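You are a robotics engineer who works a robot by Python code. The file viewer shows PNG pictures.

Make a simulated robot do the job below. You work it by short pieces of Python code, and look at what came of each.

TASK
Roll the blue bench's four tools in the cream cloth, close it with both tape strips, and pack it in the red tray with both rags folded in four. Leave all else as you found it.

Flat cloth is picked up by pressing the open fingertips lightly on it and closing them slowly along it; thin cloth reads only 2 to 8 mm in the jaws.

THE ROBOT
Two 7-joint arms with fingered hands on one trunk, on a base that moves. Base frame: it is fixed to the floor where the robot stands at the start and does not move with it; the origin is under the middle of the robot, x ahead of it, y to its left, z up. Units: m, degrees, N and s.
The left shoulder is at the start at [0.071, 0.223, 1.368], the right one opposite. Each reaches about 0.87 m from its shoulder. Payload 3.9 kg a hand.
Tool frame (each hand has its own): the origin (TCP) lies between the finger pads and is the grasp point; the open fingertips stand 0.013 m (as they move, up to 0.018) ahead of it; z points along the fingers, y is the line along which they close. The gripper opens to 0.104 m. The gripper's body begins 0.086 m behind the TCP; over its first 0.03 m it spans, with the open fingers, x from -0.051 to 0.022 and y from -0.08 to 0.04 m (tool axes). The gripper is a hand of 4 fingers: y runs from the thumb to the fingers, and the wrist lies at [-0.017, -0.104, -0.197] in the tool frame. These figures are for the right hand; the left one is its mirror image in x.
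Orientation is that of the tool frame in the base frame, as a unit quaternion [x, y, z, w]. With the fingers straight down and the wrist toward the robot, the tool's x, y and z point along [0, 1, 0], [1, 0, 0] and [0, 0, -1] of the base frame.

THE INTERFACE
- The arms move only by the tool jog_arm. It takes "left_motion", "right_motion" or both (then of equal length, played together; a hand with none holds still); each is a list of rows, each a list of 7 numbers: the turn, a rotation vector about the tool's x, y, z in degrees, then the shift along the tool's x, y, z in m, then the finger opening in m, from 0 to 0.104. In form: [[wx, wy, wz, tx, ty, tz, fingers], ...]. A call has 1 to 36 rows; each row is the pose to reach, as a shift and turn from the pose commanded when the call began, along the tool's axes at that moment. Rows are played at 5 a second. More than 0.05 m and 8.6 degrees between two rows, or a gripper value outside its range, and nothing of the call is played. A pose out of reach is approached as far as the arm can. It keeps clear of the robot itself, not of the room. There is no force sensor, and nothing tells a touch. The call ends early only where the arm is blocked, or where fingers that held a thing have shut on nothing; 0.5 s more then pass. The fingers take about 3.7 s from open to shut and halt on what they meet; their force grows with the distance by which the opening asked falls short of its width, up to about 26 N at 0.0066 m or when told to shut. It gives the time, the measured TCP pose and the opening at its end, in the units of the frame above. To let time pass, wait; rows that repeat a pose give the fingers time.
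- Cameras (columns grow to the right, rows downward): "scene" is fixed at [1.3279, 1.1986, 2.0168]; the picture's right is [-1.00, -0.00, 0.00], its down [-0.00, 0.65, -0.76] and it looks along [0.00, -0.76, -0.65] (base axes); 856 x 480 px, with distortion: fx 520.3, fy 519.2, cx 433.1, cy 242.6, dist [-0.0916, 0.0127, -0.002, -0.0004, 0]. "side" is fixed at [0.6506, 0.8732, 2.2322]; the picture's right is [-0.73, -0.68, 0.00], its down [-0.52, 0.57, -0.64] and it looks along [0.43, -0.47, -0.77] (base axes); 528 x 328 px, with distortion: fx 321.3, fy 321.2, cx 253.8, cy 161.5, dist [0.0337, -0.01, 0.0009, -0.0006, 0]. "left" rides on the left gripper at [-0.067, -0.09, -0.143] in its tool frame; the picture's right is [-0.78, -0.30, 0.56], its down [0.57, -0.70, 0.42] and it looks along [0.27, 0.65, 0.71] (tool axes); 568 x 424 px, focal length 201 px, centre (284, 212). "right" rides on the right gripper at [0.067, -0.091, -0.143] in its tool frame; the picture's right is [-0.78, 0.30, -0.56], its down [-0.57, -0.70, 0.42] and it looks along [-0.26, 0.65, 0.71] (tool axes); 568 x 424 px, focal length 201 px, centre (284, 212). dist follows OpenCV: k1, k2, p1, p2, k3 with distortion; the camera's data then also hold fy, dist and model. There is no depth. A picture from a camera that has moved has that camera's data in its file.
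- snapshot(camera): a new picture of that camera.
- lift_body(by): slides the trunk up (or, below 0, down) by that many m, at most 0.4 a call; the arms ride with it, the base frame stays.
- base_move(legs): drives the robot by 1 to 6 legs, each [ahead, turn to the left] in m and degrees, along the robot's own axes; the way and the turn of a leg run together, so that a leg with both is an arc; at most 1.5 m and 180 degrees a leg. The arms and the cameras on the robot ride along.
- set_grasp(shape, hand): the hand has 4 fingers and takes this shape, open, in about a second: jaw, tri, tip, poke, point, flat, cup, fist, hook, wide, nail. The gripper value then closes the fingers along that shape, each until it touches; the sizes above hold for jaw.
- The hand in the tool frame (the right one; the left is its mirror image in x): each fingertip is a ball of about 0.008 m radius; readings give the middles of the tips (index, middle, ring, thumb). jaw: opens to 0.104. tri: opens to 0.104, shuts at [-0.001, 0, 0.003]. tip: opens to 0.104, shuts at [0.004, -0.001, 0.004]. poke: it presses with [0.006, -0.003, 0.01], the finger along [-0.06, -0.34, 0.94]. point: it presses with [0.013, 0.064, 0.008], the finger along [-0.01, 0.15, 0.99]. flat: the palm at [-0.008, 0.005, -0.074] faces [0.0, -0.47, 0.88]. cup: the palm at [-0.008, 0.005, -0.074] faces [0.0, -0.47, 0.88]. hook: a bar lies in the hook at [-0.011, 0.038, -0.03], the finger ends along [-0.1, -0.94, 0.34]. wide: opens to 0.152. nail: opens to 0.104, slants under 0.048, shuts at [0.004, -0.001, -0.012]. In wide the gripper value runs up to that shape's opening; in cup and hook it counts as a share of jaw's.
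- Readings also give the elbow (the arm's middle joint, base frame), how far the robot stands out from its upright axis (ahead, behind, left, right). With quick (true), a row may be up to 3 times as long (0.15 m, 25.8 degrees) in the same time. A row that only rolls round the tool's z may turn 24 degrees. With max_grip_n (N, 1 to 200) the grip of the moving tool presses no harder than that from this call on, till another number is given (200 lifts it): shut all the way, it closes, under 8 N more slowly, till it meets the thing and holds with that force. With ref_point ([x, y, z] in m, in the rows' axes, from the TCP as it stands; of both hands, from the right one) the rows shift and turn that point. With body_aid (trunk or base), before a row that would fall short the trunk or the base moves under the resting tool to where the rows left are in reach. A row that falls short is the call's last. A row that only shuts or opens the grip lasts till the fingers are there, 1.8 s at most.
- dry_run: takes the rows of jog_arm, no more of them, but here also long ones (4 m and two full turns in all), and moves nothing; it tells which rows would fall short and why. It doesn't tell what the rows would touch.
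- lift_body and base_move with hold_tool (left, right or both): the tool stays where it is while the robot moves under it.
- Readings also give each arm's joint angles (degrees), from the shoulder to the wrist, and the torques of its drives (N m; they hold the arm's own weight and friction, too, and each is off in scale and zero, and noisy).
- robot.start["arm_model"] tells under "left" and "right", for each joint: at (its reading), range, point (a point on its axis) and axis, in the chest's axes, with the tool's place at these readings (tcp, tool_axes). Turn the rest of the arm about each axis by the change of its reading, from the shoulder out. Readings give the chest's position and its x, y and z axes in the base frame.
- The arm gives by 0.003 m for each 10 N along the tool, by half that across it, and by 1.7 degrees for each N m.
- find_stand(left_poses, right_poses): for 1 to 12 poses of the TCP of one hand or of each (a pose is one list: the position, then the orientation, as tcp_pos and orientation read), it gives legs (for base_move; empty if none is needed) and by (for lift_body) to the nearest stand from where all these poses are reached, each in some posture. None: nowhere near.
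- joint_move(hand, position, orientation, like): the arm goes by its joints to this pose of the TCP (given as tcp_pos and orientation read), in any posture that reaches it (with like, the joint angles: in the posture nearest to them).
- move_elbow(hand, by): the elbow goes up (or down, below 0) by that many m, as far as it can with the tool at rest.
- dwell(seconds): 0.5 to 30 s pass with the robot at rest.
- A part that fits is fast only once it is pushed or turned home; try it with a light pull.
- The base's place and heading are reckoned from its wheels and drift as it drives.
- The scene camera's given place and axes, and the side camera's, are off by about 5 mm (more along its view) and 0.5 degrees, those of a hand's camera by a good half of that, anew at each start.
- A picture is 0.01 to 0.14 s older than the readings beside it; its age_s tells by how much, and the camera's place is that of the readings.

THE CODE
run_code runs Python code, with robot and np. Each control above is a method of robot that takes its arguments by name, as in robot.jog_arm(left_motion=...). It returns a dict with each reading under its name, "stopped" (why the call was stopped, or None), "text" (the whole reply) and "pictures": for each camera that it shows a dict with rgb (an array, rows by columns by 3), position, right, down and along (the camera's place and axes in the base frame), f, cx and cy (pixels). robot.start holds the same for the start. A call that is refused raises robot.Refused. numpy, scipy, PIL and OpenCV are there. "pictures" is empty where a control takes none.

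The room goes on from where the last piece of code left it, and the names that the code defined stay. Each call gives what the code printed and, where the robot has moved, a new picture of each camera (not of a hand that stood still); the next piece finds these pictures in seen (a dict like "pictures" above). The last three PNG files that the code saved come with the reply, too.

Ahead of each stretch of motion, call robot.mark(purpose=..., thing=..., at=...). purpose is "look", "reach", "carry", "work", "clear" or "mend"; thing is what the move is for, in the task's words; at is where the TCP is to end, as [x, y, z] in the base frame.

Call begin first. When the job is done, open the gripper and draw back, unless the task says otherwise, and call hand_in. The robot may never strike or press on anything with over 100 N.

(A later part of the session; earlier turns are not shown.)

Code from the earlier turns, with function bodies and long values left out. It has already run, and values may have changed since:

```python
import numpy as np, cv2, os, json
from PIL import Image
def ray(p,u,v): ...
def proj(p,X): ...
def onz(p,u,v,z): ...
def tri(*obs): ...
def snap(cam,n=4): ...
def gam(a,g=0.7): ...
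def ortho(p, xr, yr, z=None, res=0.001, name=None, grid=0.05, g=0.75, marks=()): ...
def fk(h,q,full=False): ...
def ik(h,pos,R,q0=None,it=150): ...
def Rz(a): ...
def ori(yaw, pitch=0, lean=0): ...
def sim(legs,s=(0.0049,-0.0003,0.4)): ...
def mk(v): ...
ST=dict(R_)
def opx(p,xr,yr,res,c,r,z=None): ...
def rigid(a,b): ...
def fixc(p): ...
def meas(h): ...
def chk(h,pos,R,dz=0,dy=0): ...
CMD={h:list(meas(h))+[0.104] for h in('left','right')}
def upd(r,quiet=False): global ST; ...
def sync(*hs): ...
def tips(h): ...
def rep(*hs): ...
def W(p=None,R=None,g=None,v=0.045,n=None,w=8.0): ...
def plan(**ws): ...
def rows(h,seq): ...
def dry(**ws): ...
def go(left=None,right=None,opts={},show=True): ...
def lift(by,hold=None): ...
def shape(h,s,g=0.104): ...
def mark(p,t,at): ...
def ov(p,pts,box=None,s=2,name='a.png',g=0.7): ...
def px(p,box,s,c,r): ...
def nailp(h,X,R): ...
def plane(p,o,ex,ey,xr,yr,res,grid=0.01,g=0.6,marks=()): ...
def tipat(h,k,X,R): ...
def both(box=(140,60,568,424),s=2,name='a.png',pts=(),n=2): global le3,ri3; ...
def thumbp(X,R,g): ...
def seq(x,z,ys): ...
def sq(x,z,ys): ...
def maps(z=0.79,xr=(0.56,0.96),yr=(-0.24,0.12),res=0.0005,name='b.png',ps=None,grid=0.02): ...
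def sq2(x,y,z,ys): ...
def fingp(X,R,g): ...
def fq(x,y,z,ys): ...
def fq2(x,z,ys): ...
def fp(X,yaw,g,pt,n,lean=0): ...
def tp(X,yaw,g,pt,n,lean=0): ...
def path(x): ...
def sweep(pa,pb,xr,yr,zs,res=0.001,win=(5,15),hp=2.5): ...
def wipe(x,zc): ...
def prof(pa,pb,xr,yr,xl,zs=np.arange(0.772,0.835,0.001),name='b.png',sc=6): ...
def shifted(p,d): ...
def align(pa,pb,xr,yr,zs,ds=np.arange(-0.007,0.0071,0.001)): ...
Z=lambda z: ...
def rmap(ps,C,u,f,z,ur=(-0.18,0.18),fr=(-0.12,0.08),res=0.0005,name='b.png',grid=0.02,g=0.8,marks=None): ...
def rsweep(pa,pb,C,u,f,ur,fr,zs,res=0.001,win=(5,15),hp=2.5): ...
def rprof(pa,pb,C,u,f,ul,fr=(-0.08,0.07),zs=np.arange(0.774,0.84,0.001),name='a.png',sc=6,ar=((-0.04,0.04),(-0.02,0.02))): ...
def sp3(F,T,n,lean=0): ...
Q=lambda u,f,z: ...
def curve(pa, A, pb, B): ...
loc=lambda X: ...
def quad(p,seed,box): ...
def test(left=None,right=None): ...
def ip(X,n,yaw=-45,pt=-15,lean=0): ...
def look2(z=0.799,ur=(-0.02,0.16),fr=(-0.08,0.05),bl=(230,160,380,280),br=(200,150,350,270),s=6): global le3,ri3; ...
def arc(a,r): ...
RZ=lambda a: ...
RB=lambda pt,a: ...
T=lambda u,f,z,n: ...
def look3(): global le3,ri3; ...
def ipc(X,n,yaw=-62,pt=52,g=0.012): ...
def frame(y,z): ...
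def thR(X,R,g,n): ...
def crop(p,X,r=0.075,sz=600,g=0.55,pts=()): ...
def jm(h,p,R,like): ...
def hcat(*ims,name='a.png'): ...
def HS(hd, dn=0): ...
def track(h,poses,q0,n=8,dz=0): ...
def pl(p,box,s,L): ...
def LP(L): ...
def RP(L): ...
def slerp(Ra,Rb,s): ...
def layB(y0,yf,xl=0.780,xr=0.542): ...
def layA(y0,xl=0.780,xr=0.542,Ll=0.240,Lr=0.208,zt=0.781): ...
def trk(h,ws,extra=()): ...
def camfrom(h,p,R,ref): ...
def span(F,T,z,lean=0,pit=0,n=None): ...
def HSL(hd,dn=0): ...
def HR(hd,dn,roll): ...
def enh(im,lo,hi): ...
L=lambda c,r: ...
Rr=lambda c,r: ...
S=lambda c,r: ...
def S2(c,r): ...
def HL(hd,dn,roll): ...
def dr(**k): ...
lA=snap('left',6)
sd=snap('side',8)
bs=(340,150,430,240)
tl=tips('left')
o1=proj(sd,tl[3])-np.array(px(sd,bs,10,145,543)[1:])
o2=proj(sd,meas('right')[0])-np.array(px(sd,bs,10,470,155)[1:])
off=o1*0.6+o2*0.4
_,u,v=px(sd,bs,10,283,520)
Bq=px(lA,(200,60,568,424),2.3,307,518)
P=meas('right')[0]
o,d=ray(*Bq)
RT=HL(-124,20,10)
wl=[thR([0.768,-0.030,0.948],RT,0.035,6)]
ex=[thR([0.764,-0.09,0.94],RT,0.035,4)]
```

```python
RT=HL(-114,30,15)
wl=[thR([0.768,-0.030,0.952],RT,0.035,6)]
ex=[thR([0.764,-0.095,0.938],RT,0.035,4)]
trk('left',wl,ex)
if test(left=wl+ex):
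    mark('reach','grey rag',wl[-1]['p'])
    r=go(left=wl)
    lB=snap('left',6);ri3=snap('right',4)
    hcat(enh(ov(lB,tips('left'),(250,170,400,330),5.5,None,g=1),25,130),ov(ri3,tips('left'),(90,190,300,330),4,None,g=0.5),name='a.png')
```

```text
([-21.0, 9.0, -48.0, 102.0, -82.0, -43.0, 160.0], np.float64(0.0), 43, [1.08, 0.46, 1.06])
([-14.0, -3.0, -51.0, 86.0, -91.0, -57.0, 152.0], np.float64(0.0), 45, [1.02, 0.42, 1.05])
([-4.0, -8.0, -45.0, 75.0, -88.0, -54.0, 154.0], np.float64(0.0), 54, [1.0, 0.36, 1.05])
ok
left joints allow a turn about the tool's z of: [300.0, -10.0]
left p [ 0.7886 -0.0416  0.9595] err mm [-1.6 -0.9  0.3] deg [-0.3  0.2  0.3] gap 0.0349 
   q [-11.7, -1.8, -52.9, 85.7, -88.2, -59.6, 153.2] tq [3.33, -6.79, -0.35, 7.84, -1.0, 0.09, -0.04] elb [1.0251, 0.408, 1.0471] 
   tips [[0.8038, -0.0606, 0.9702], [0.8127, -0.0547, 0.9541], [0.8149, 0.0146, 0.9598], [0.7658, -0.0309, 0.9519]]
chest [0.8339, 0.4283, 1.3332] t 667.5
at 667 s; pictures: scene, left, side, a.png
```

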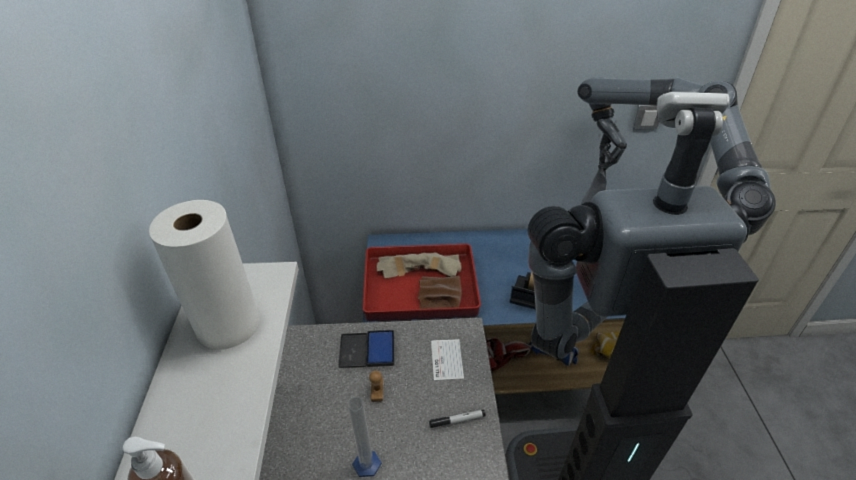

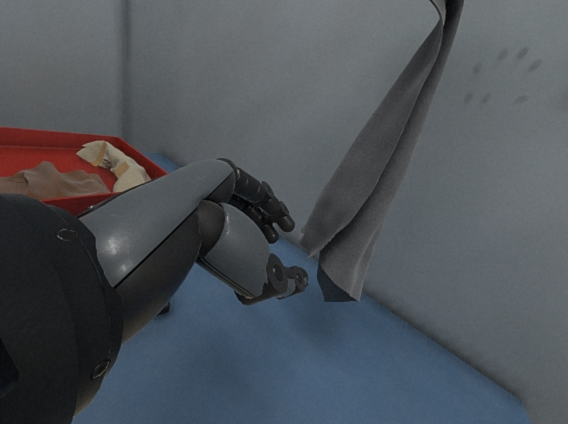

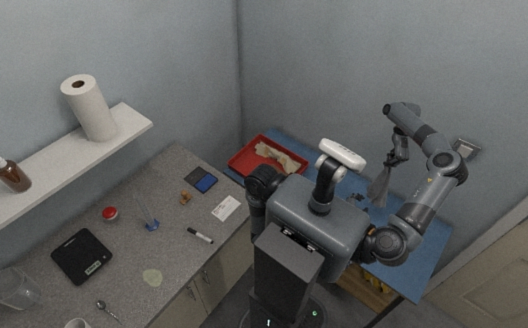

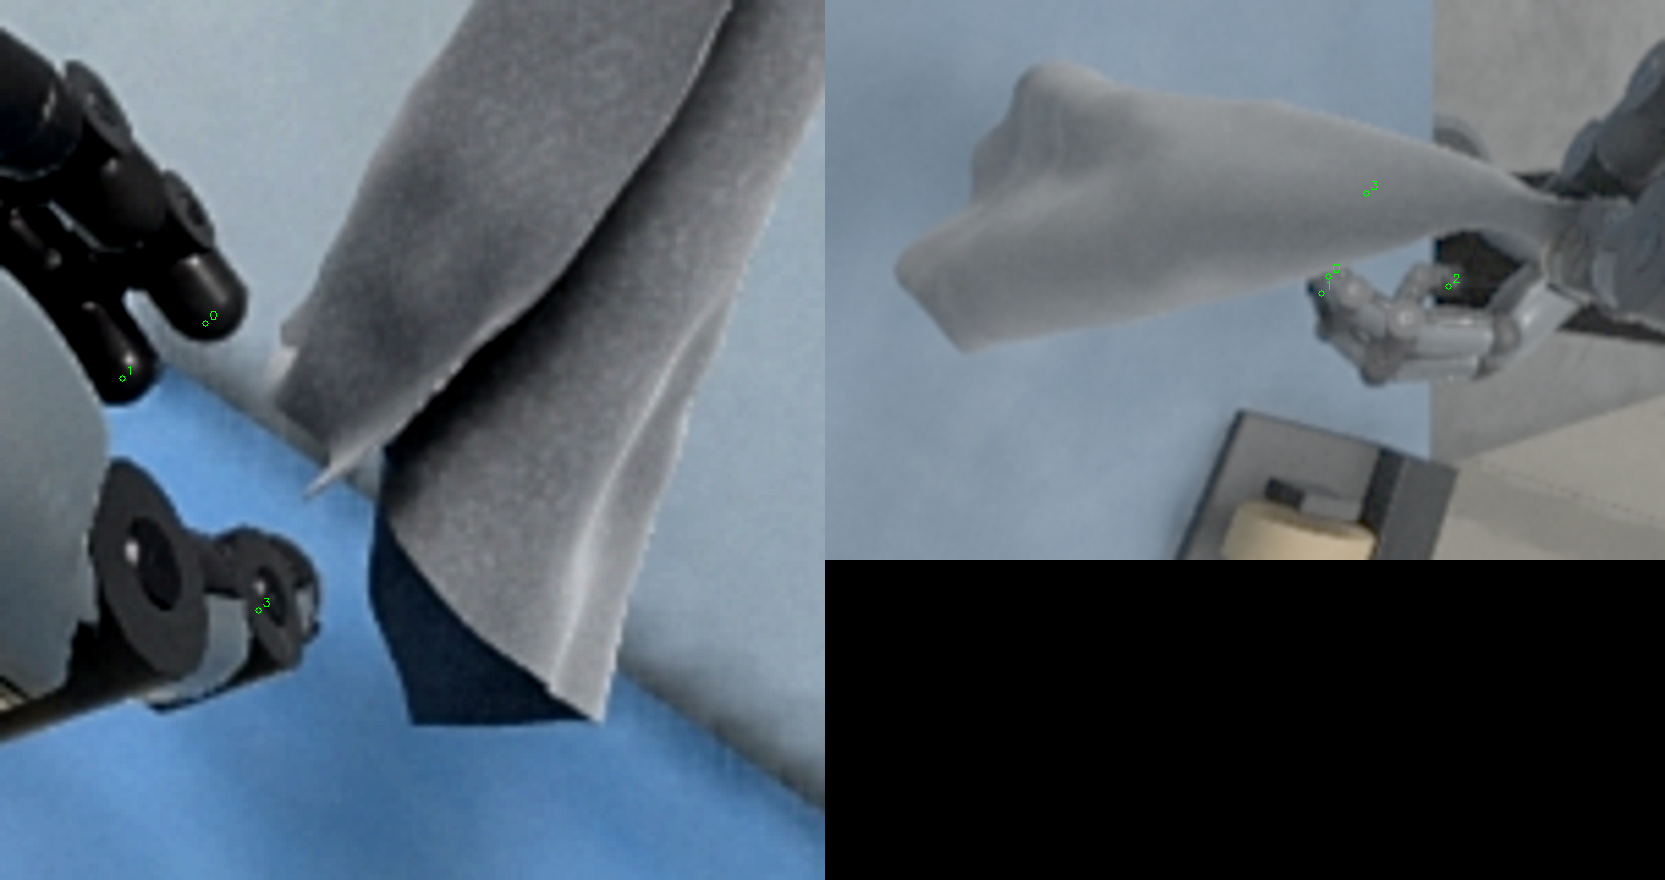

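```python
A=lambda c,r:px(lA,(300,200,430,320),7,c,r);Bv=lambda c,r:px(lB,(250,170,400,330),5.5,c,r)
print('B',tri(A(220,582),Bv(304,497)),lA['position'],lB['position'])
print('up edge')
for o in curve(lB,[Bv(*p)[1:] for p in[(345,475),(385,445),(440,385),(530,305),(600,220),(680,105)]],lA,np.array([A(*p)[1:] for p in[(220,582),(300,555),(380,512),(450,478),(550,440),(650,375),(800,265),(905,165)]])):print(o)
print('low edge')
for o in curve(lB,[Bv(*p)[1:] for p in[(325,455),(280,408)]],lA,np.array([A(*p)[1:] for p in[(220,582),(218,530),(212,480),(165,428),(143,395)]])):print(o)
print('inner',tri(A(397,762),Bv(602,722)),tri(A(148,682),Bv(412,724)))
for o in curve(lB,[Bv(*p)[1:] for p in[(388,515),(440,590),(500,650)]],lA,np.array([A(*p)[1:] for p in[(290,540),(296,600),(315,660),(350,722),(397,762)]])):print(o)
```

```text
B (array([ 0.779 , -0.0784,  0.938 ]), [0.0006, 0.0006]) [0.8275 0.1184 1.088 ] [0.7345 0.096  1.0669]
up edge
(array([ 0.7746, -0.0825,  0.9453]), 0.0002)
(array([ 0.7711, -0.0864,  0.9538]), 0.0)
(array([ 0.7676, -0.0889,  0.9695]), 0.0002)
(array([ 0.7607, -0.0929,  0.9906]), 0.0001)
(array([ 0.7578, -0.0982,  1.009 ]), 0.0003)
(array([ 0.756 , -0.1026,  1.031 ]), 0.0003)
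low edge
(array([ 0.7857, -0.1062,  0.9307]), 0.0001)
(array([ 0.8035, -0.1187,  0.9261]), 0.0)
inner (array([ 0.7073, -0.1541,  0.8783]), [0.0013, 0.0013]) (array([ 0.7453, -0.1826,  0.8163]), [0.0, 0.0])
(array([ 0.7661, -0.0957,  0.9344]), 0.0001)
(array([ 0.7515, -0.1108,  0.9158]), 0.0001)
(array([ 0.7353, -0.1372,  0.8924]), 0.0)
at 667 s; pictures: none, as the robot has not moved
```

```python
RT=HL(-106,30,18)
wl=[thR([0.765,-0.06,0.941],RT,0.028,3),thR([0.7655,-0.082,0.9385],RT,0.024,3),thR([0.769,-0.102,0.9395],RT,0.018,3)]
trk('left',wl)
if test(left=wl):
    mark('reach','grey rag',wl[-1]['p'])
    r=go(left=wl)
    lC=snap('left',4);sd=snap('side',6)
    hcat(enh(ov(lC,tips('left'),(250,170,400,330),5.5,None,g=1),15,130),ov(sd,(),(355,170,405,220),16,None,g=0.7),name='a.png')
```

```text
([-12.0, -2.0, -53.0, 86.0, -88.0, -60.0, 153.0], np.float64(0.0), 60, [1.02, 0.41, 1.05])
([-7.0, -8.0, -50.0, 75.0, -91.0, -66.0, 156.0], np.float64(0.0), 60, [1.0, 0.38, 1.05])
([-3.0, -10.0, -48.0, 71.0, -90.0, -65.0, 157.0], np.float64(0.0), 65, [0.99, 0.36, 1.05])
([-0.0, -11.0, -46.0, 68.0, -89.0, -64.0, 157.0], np.float64(0.0), 64, [0.99, 0.35, 1.05])
ok
left joints allow a turn about the tool's z of: [230.0, 0.0]
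left p [ 0.7832 -0.1076  0.9458] err mm [-1.3 -1.1  0.3] deg [-0.3 -0.   0.1] gap 0.0148 
   q [9.6, -3.3, -58.1, 68.7, -73.2, -74.2, 158.7] tq [7.15, -7.11, 1.72, 7.28, -1.13, -0.09, -0.03] elb [1.02, 0.3049, 1.0521] 
   tips [[0.7875, -0.1165, 0.9545], [0.7959, -0.1084, 0.9381], [0.803, -0.0465, 0.9478], [0.7786, -0.1049, 0.9455]]
chest [0.8339, 0.428, 1.333] t 669.8
at 671 s; pictures: scene, left, side, a.png
```

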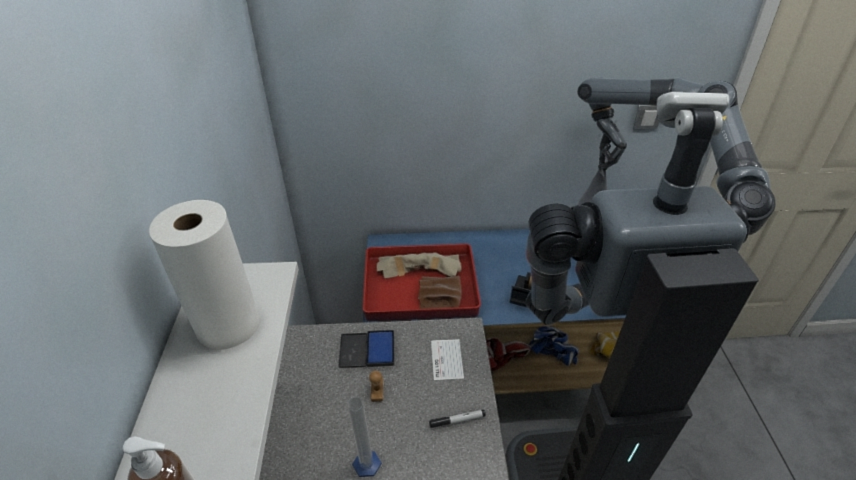

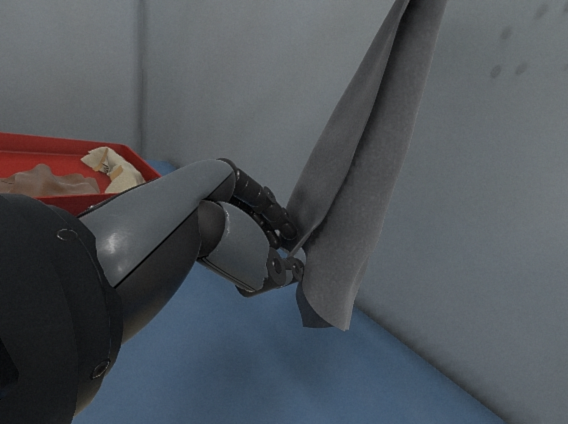

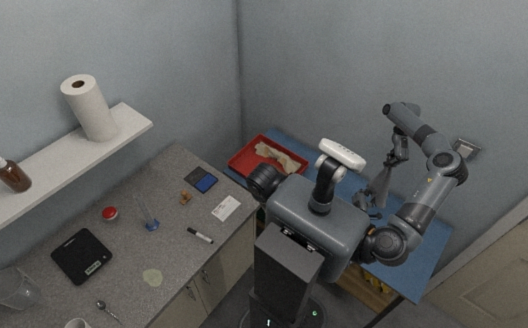

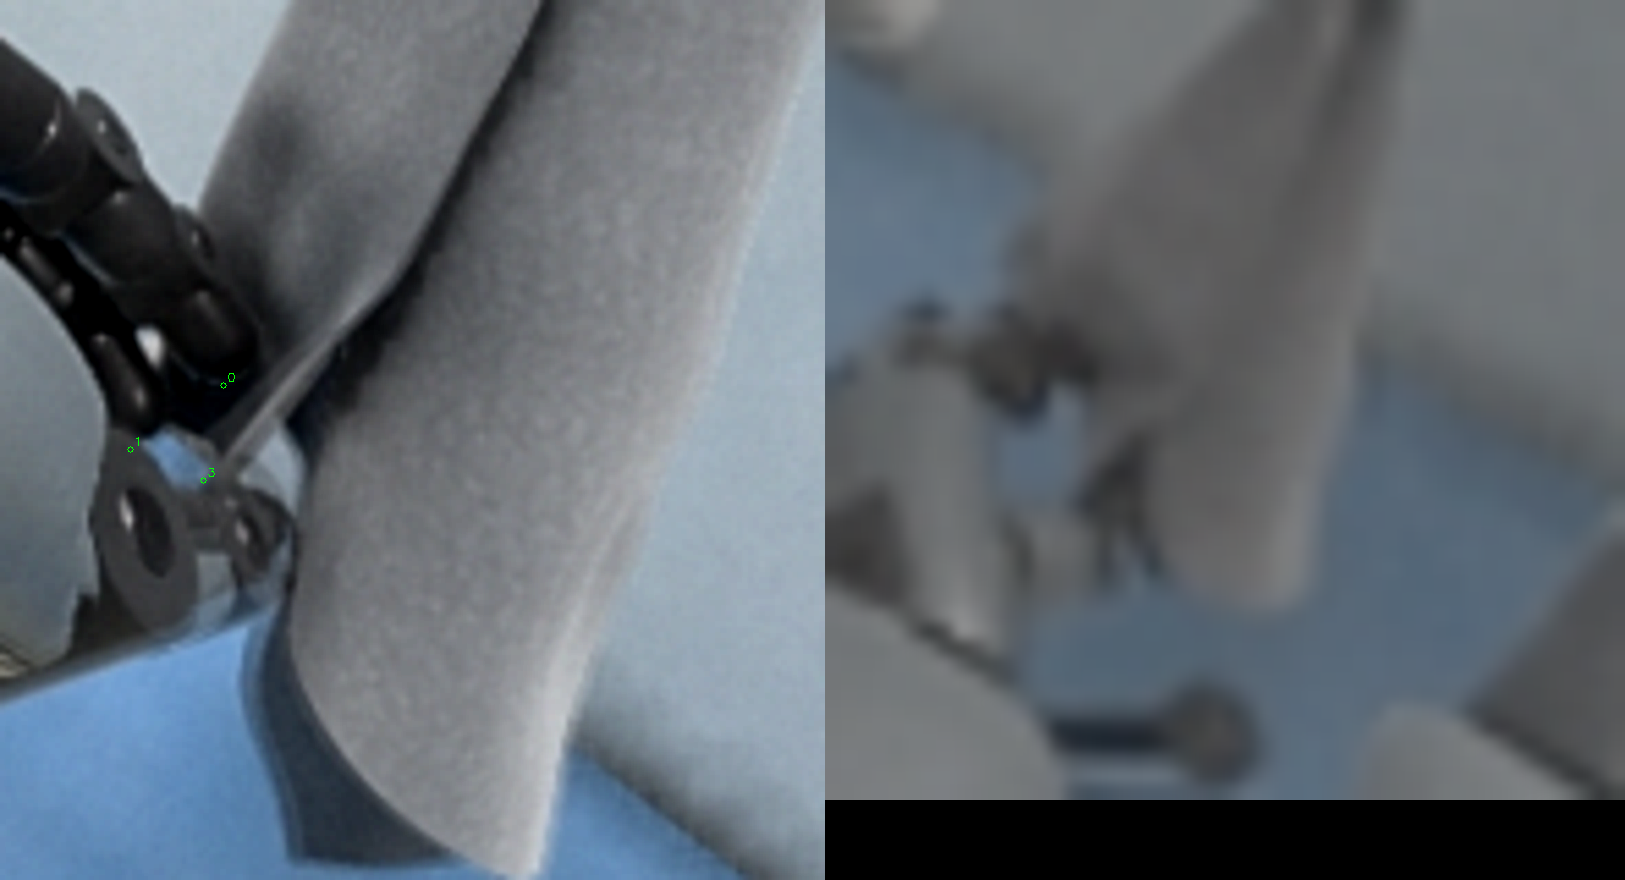

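```python
import time
print(CMD)
both((150,80,450,340),2,'b.png')
```

```text
{'left': [array([ 0.7845, -0.1065,  0.9455]), array([[ 0.4281,  0.8716, -0.2387],
       [ 0.3719, -0.4107, -0.8325],
       [-0.8236,  0.2676, -0.5   ]]), 0.018], 'right': [array([ 0.785, -0.12 ,  1.19 ]), array([[-0.539 , -0.7839,  0.3083],
       [-0.7698,  0.607 ,  0.1976],
       [-0.342 , -0.1308, -0.9305]]), 0.0]}
at 671 s; pictures: b.png
```

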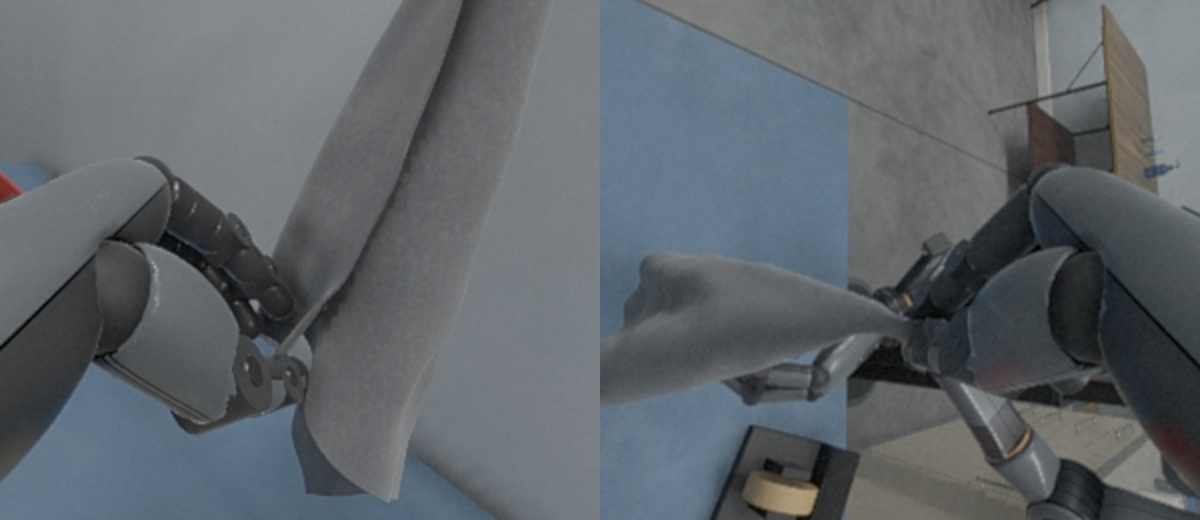

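```python
mark('reach','grey rag, second corner',[0.7845,-0.1065,0.9455])
r=go(left=[W(None,None,0.0,n=1),W(n=2)],opts=dict(max_grip_n=20))
both((150,80,450,340),2,'b.png')
```

```text
left joints allow a turn about the tool's z of: [230.0, 0.0]
left p [ 0.7832 -0.1074  0.946 ] err mm [-1.3 -0.9  0.5] deg [-0.3 -0.   0.1] gap 0.0 
   q [9.6, -3.3, -58.1, 68.8, -73.3, -74.2, 158.7] tq [7.03, -7.45, 1.56, 7.28, -1.06, -0.13, 0.01] elb [1.0191, 0.305, 1.0519] 
   tips [[0.782, -0.1147, 0.9507], [0.7887, -0.1085, 0.9349], [0.8064, -0.0413, 0.9505], [0.7761, -0.1073, 0.9402]]
chest [0.8339, 0.4282, 1.333] t 673.4
at 674 s; pictures: scene, left, side, b.png
```

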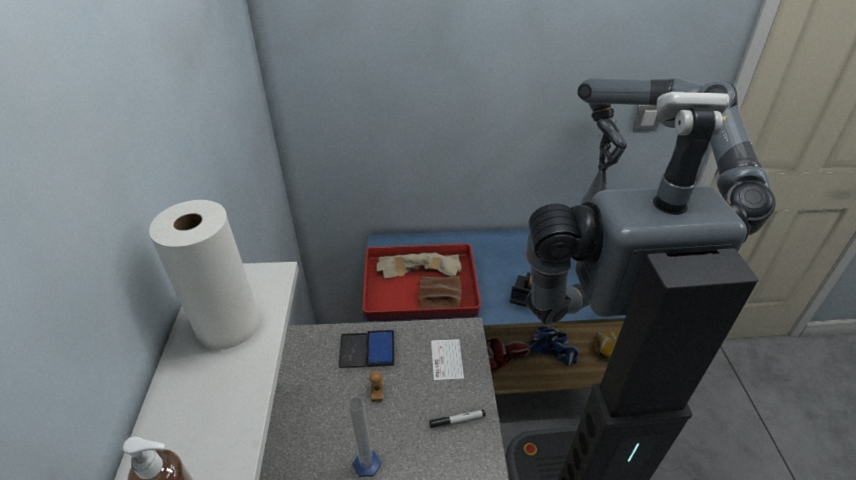

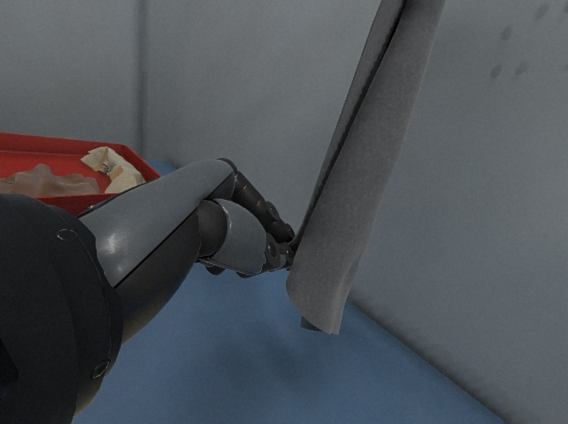

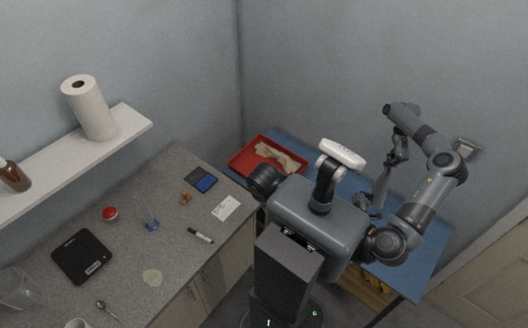

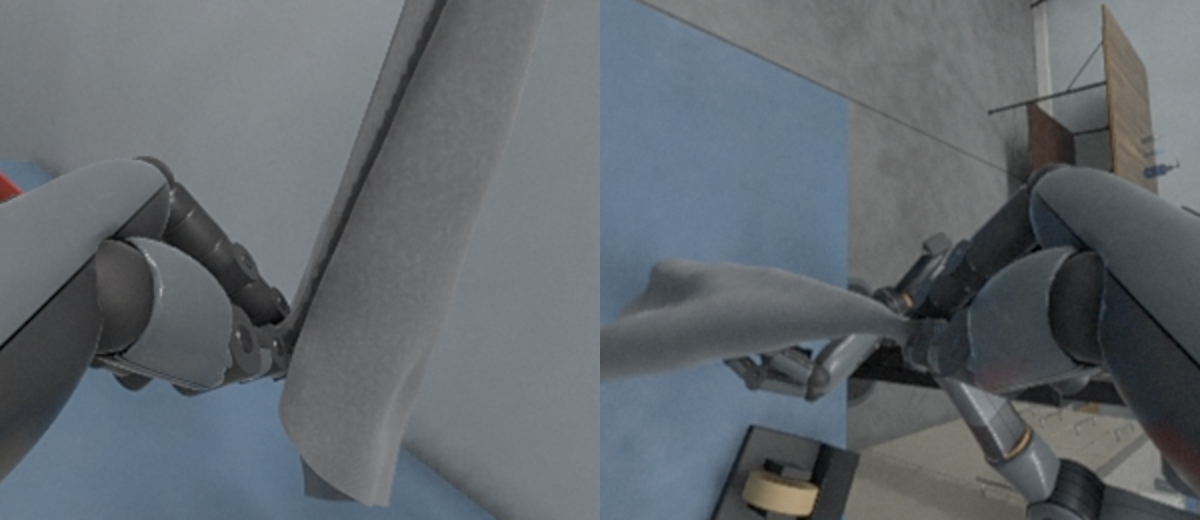

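```python
RL0=CMD['left'][1].copy()
RL1=ori(-95,5,-15)
def spreadpath(ss):
    L=[];R_=[]
    for s in ss:
        a=np.radians(90*s);d=0.245-0.03*min(1,s*3)+0.015*max(0,s*3-2)
        pl=np.array([0.7845,-0.1065+0.04*s,0.9455+0.125*s])
        pr=pl+np.array([-d*np.sin(a),-0.0135*(1-s),d*np.cos(a)])
        L.append(W(pl,slerp(RL0,RL1,s),0.0));R_.append(W(pr,ori(-215+127*s,-8+13*s,-20+3*s),0.0))
    return L,R_
L,R_=spreadpath([1/6,2/6,3/6,4/6,5/6,1])
for a,b in zip(L,R_): print(np.round(a['p'],3),np.round(b['p'],3))
print(dr(left=L,right=R_))
trk('left',L);trk('right',R_)
```

```text
[ 0.784 -0.1    0.966] [ 0.725 -0.111  1.188]
[ 0.784 -0.093  0.987] [ 0.677 -0.102  1.173]
[ 0.784 -0.086  1.008] [ 0.632 -0.093  1.16 ]
[ 0.784 -0.08   1.029] [ 0.598 -0.084  1.136]
[ 0.784 -0.073  1.05 ] [ 0.57  -0.075  1.107]
[ 0.784 -0.066  1.07 ] [ 0.554 -0.066  1.07 ]
every row is in reach
([10.0, -3.0, -58.0, 69.0, -73.0, -74.0, 159.0], np.float64(0.0), 74, [1.02, 0.3, 1.05])
([7.0, 3.0, -58.0, 83.0, -67.0, -68.0, 141.0], np.float64(0.0), 68, [1.05, 0.32, 1.05])
([6.0, 7.0, -57.0, 94.0, -57.0, -64.0, 121.0], np.float64(0.0), 64, [1.07, 0.32, 1.05])
([8.0, 9.0, -57.0, 103.0, -43.0, -65.0, 102.0], np.float64(0.0), 64, [1.08, 0.31, 1.05])
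([11.0, 12.0, -55.0, 111.0, -28.0, -70.0, 85.0], np.float64(0.0), 65, [1.1, 0.29, 1.05])
([17.0, 13.0, -53.0, 116.0, -13.0, -77.0, 71.0], np.float64(0.0), 70, [1.1, 0.27, 1.06])
([23.0, 13.0, -49.0, 118.0, 0.0, -85.0, 60.0], np.float64(0.0), 78, [1.1, 0.23, 1.08])
([116.0, 34.0, -112.0, 71.0, 145.0, -104.0, 169.0], np.float64(0.0), 104, [0.62, 0.07, 1.49])
([119.0, 40.0, -115.0, 84.0, 132.0, -104.0, 151.0], np.float64(0.0), 104, [0.59, 0.08, 1.5])
([121.0, 47.0, -119.0, 100.0, 117.0, -98.0, 137.0], np.float64(0.0), 98, [0.56, 0.09, 1.52])
([124.0, 57.0, -125.0, 116.0, 99.0, -89.0, 126.0], np.float64(0.0), 89, [0.51, 0.12, 1.53])
([126.0, 67.0, -134.0, 131.0, 76.0, -80.0, 117.0], np.float64(0.0), 80, [0.47, 0.15, 1.52])
([122.0, 81.0, -143.0, 139.0, 45.0, -71.0, 106.0], np.float64(0.0), 71, [0.41, 0.19, 1.49])
([108.0, 97.0, -144.0, 140.0, 16.0, -56.0, 91.0], np.float64(0.0), 56, [0.36, 0.24, 1.44])
at 675 s; pictures: scene, side
```

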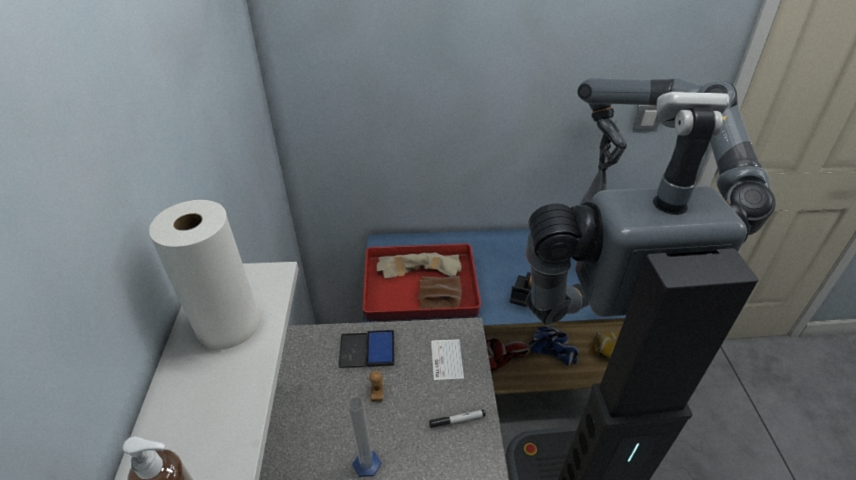

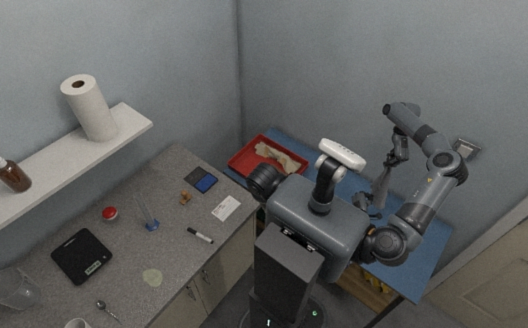

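```python
mark('work','grey rag: spread its edge',[0.784,-0.086,1.008])
r=go(left=L[:3],right=R_[:3])
both((100,60,500,424),1.5,'b.png')
```

```text
left joints allow a turn about the tool's z of: [360.0, -30.0]|right joints allow a turn about the tool's z of: [80.0, -270.0]
left p [ 0.7832 -0.087   1.0085] err mm [-1.3 -0.5  0.5] deg [-0.3  0.   0.1] gap 0.0 
   q [12.3, 13.1, -60.2, 103.6, -40.4, -68.3, 107.2] tq [7.74, -4.91, 3.35, 7.12, -1.34, 0.41, 0.05] elb [1.1019, 0.292, 1.055] 
   tips [[0.7771, -0.0923, 1.0092], [0.7923, -0.0883, 0.9995], [0.8286, -0.0435, 1.0405], [0.7811, -0.082, 1.0022]]
right p [ 0.6316 -0.0925  1.161 ] err mm [-0.9  0.8  1. ] deg [-0.3 -0.1  0.3] gap 0.0 
   q [123.1, 58.0, -123.2, 117.3, 97.9, -90.6, 126.2] tq [15.81, 3.15, 5.84, -3.75, -1.1, -0.56, -0.04] elb [0.506, 0.1189, 1.523] 
   tips [[0.6268, -0.0993, 1.1529], [0.6283, -0.0819, 1.1621], [0.63, -0.084, 1.2308], [0.6339, -0.09, 1.1584]]
chest [0.8342, 0.428, 1.3329] t 677.1
at 678 s; pictures: scene, right, left, side, b.png
```

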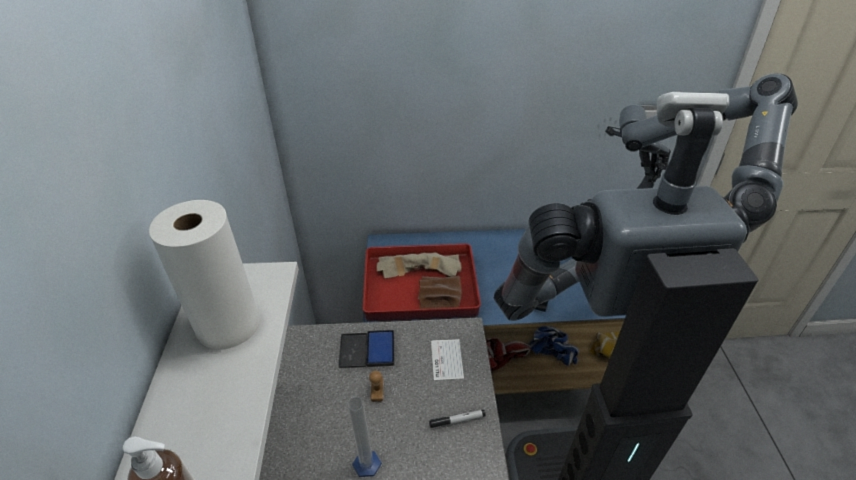

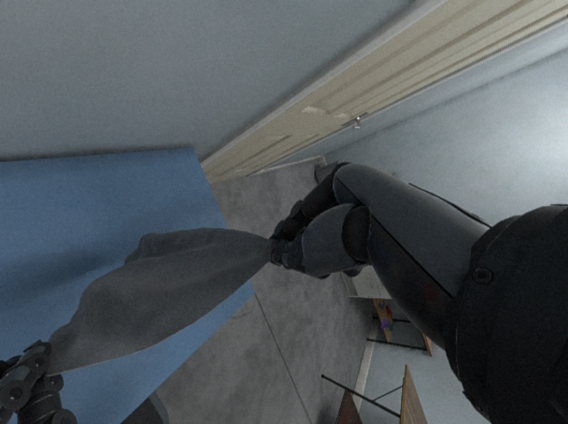

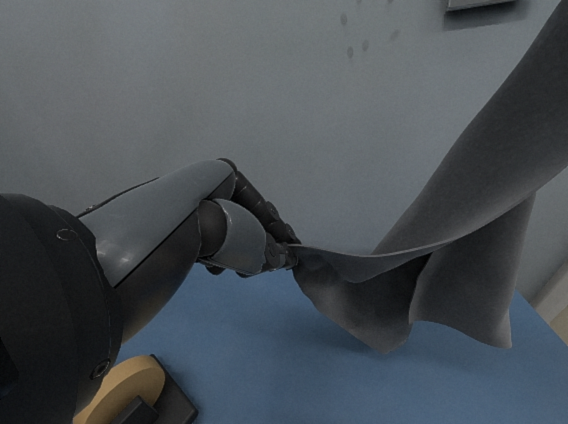

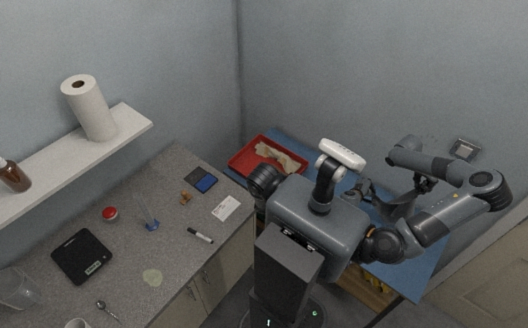

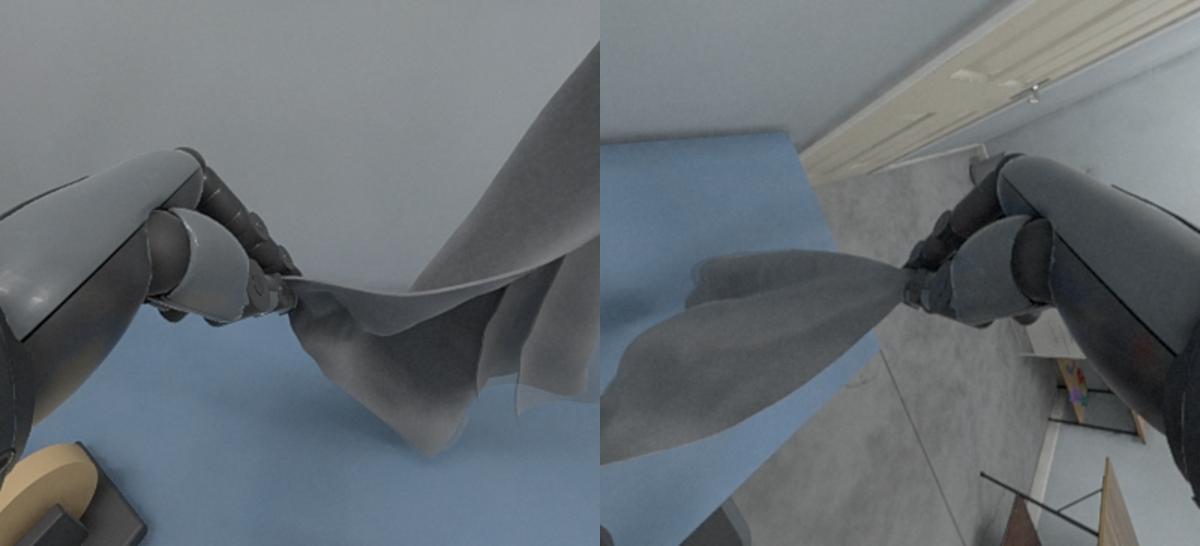

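```python
mark('work','grey rag: spread its edge',[0.784,-0.066,1.07])
r=go(left=L[3:]+[W(n=3)],right=R_[3:]+[W(n=3)])
both((100,60,568,424),1.5,'b.png')
```

```text
left joints allow a turn about the tool's z of: [250.0, -50.0]|right joints allow a turn about the tool's z of: [90.0, -250.0]
left p [ 0.7824 -0.0667  1.0713] err mm [-2.1 -0.2  0.8] deg [-0.4 -0.  -0.1] gap 0.0 
   q [27.1, 17.8, -52.6, 119.1, 3.5, -84.3, 65.4] tq [10.19, -1.92, 5.88, 6.1, -1.34, 0.2, -0.07] elb [1.1212, 0.2151, 1.0908] 
   tips [[0.7748, -0.0682, 1.0689], [0.7926, -0.0707, 1.0644], [0.828, -0.0591, 1.1245], [0.7835, -0.0612, 1.0655]]
right p [ 0.5541 -0.0661  1.0714] err mm [-0.4  0.4  0.9] deg [-0.1  0.   0.1] gap 0.0 
   q [92.0, 99.2, -126.2, 141.6, 16.8, -58.4, 86.4] tq [8.75, 2.7, 6.1, -0.26, -0.93, -0.84, -0.03] elb [0.351, 0.2489, 1.4222] 
   tips [[0.5585, -0.0741, 1.0642], [0.5431, -0.0646, 1.0721], [0.5439, -0.0566, 1.1404], [0.5532, -0.0641, 1.0684]]
chest [0.8335, 0.4284, 1.3328] t 680.8
at 682 s; pictures: scene, right, left, side, b.png
```

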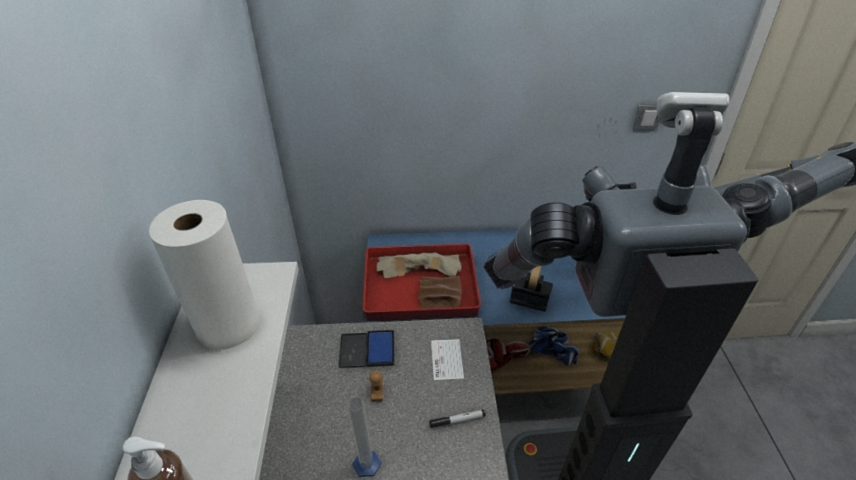

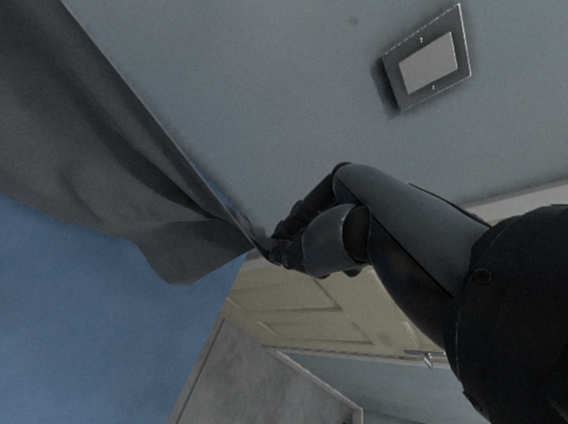

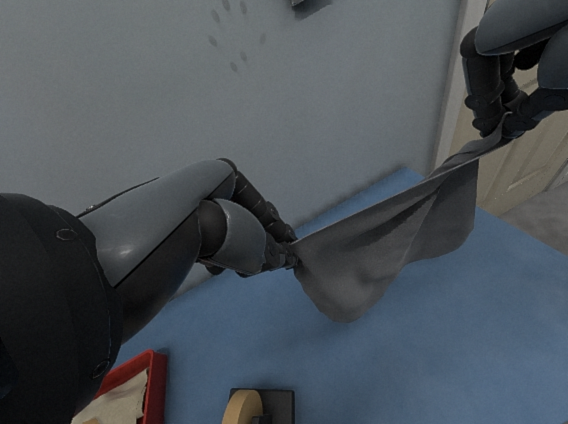

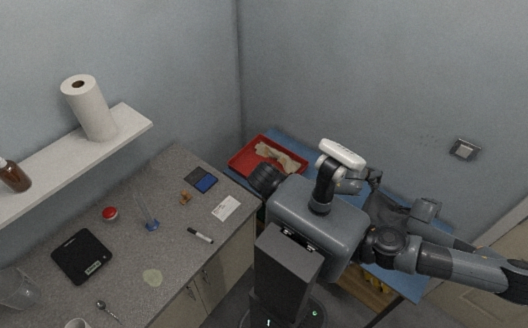

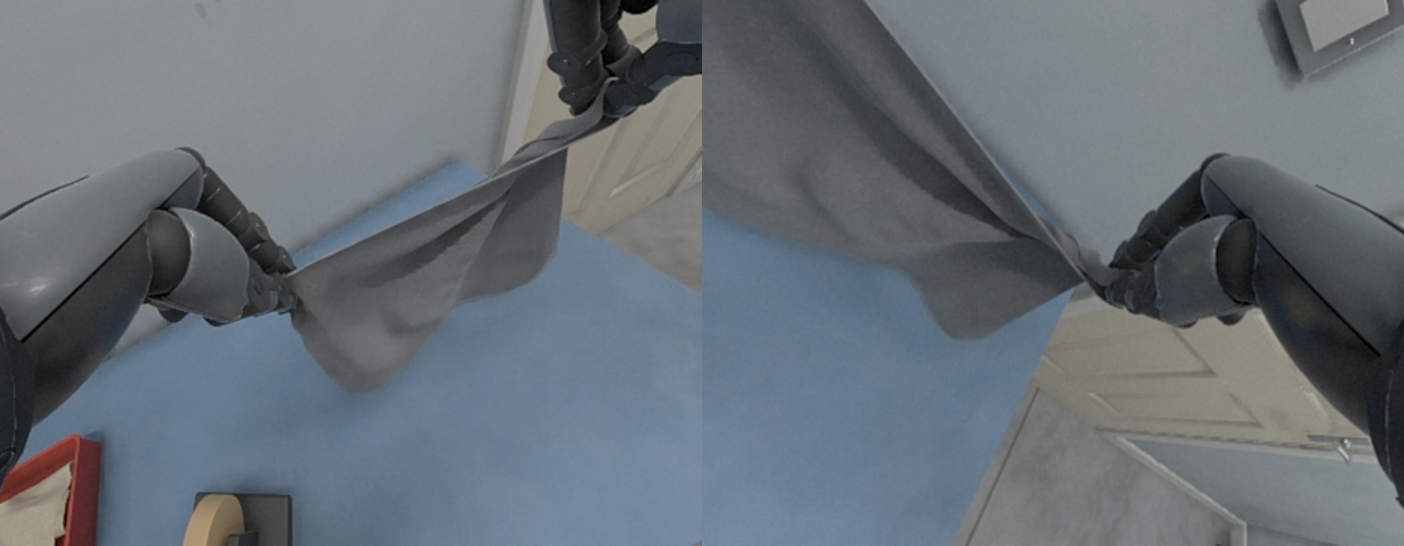

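```python
le3=snap('left',5);ri3=snap('right',5)
def zoom(p,box,s,lo=30,hi=130):
    im=Image.fromarray(np.asarray(p['rgb']).astype(np.uint8)).crop(box).resize(((box[2]-box[0])*s,(box[3]-box[1])*s),Image.BICUBIC)
    a=np.asarray(im).astype(float);return np.clip((a-lo)/(hi-lo)*255,0,255).astype(np.uint8)
print(np.asarray(le3['rgb'])[200:260,350:420].mean(),np.asarray(ri3['rgb'])[150:220,50:150].mean())
Image.fromarray(zoom(le3,(380,80,560,280),5,50,150)).save('a.png')
Image.fromarray(zoom(ri3,(100,130,320,300),5,50,150)).save('b.png')
```

```text
57.80047619047619 58.510666666666665
at 683 s; pictures: a.png, b.png
```

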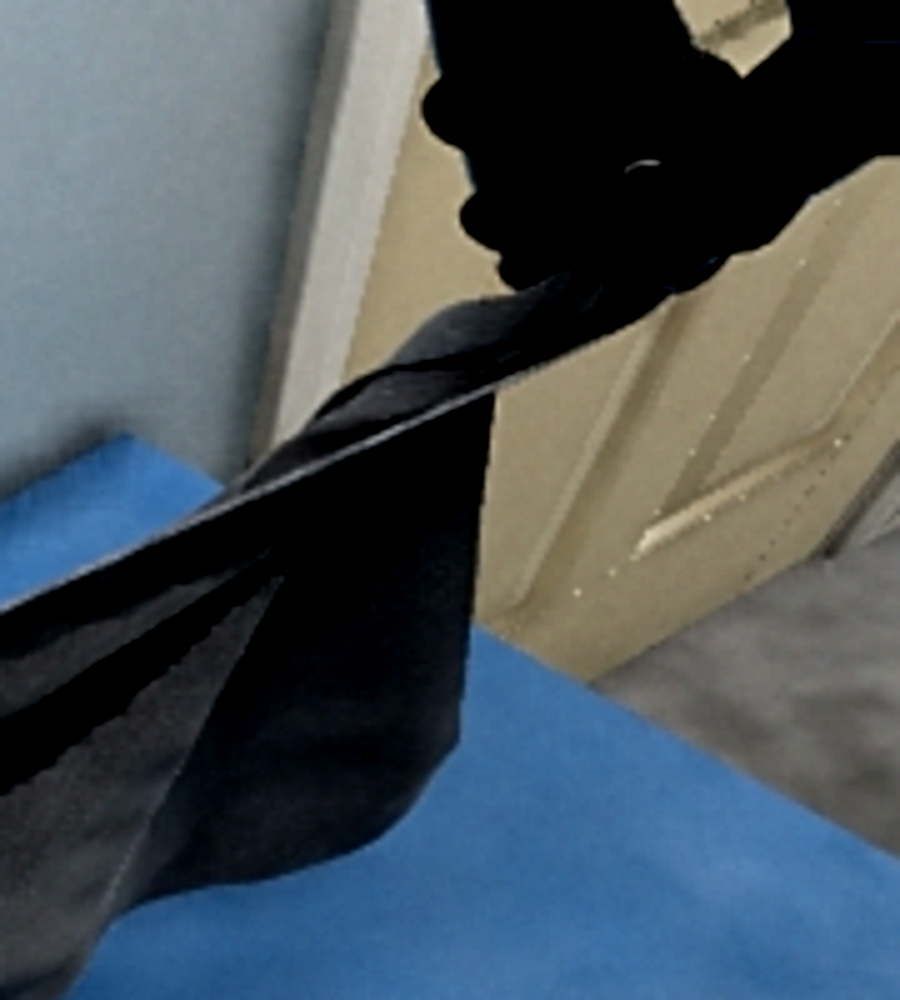

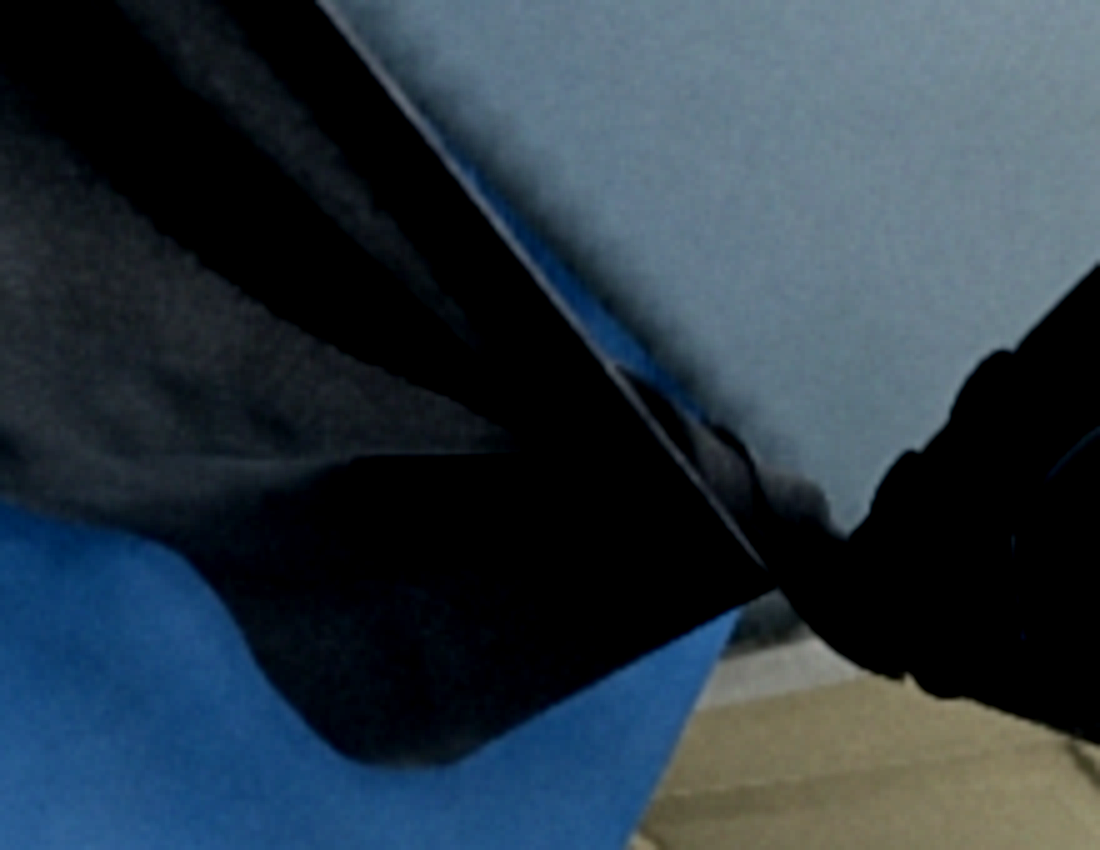

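```python
Image.fromarray(zoom(le3,(400,80,560,240),6,10,90)).save('a.png')
Image.fromarray(zoom(ri3,(160,170,320,300),6,10,90)).save('b.png')
```

```text
at 683 s; pictures: a.png, b.png
```

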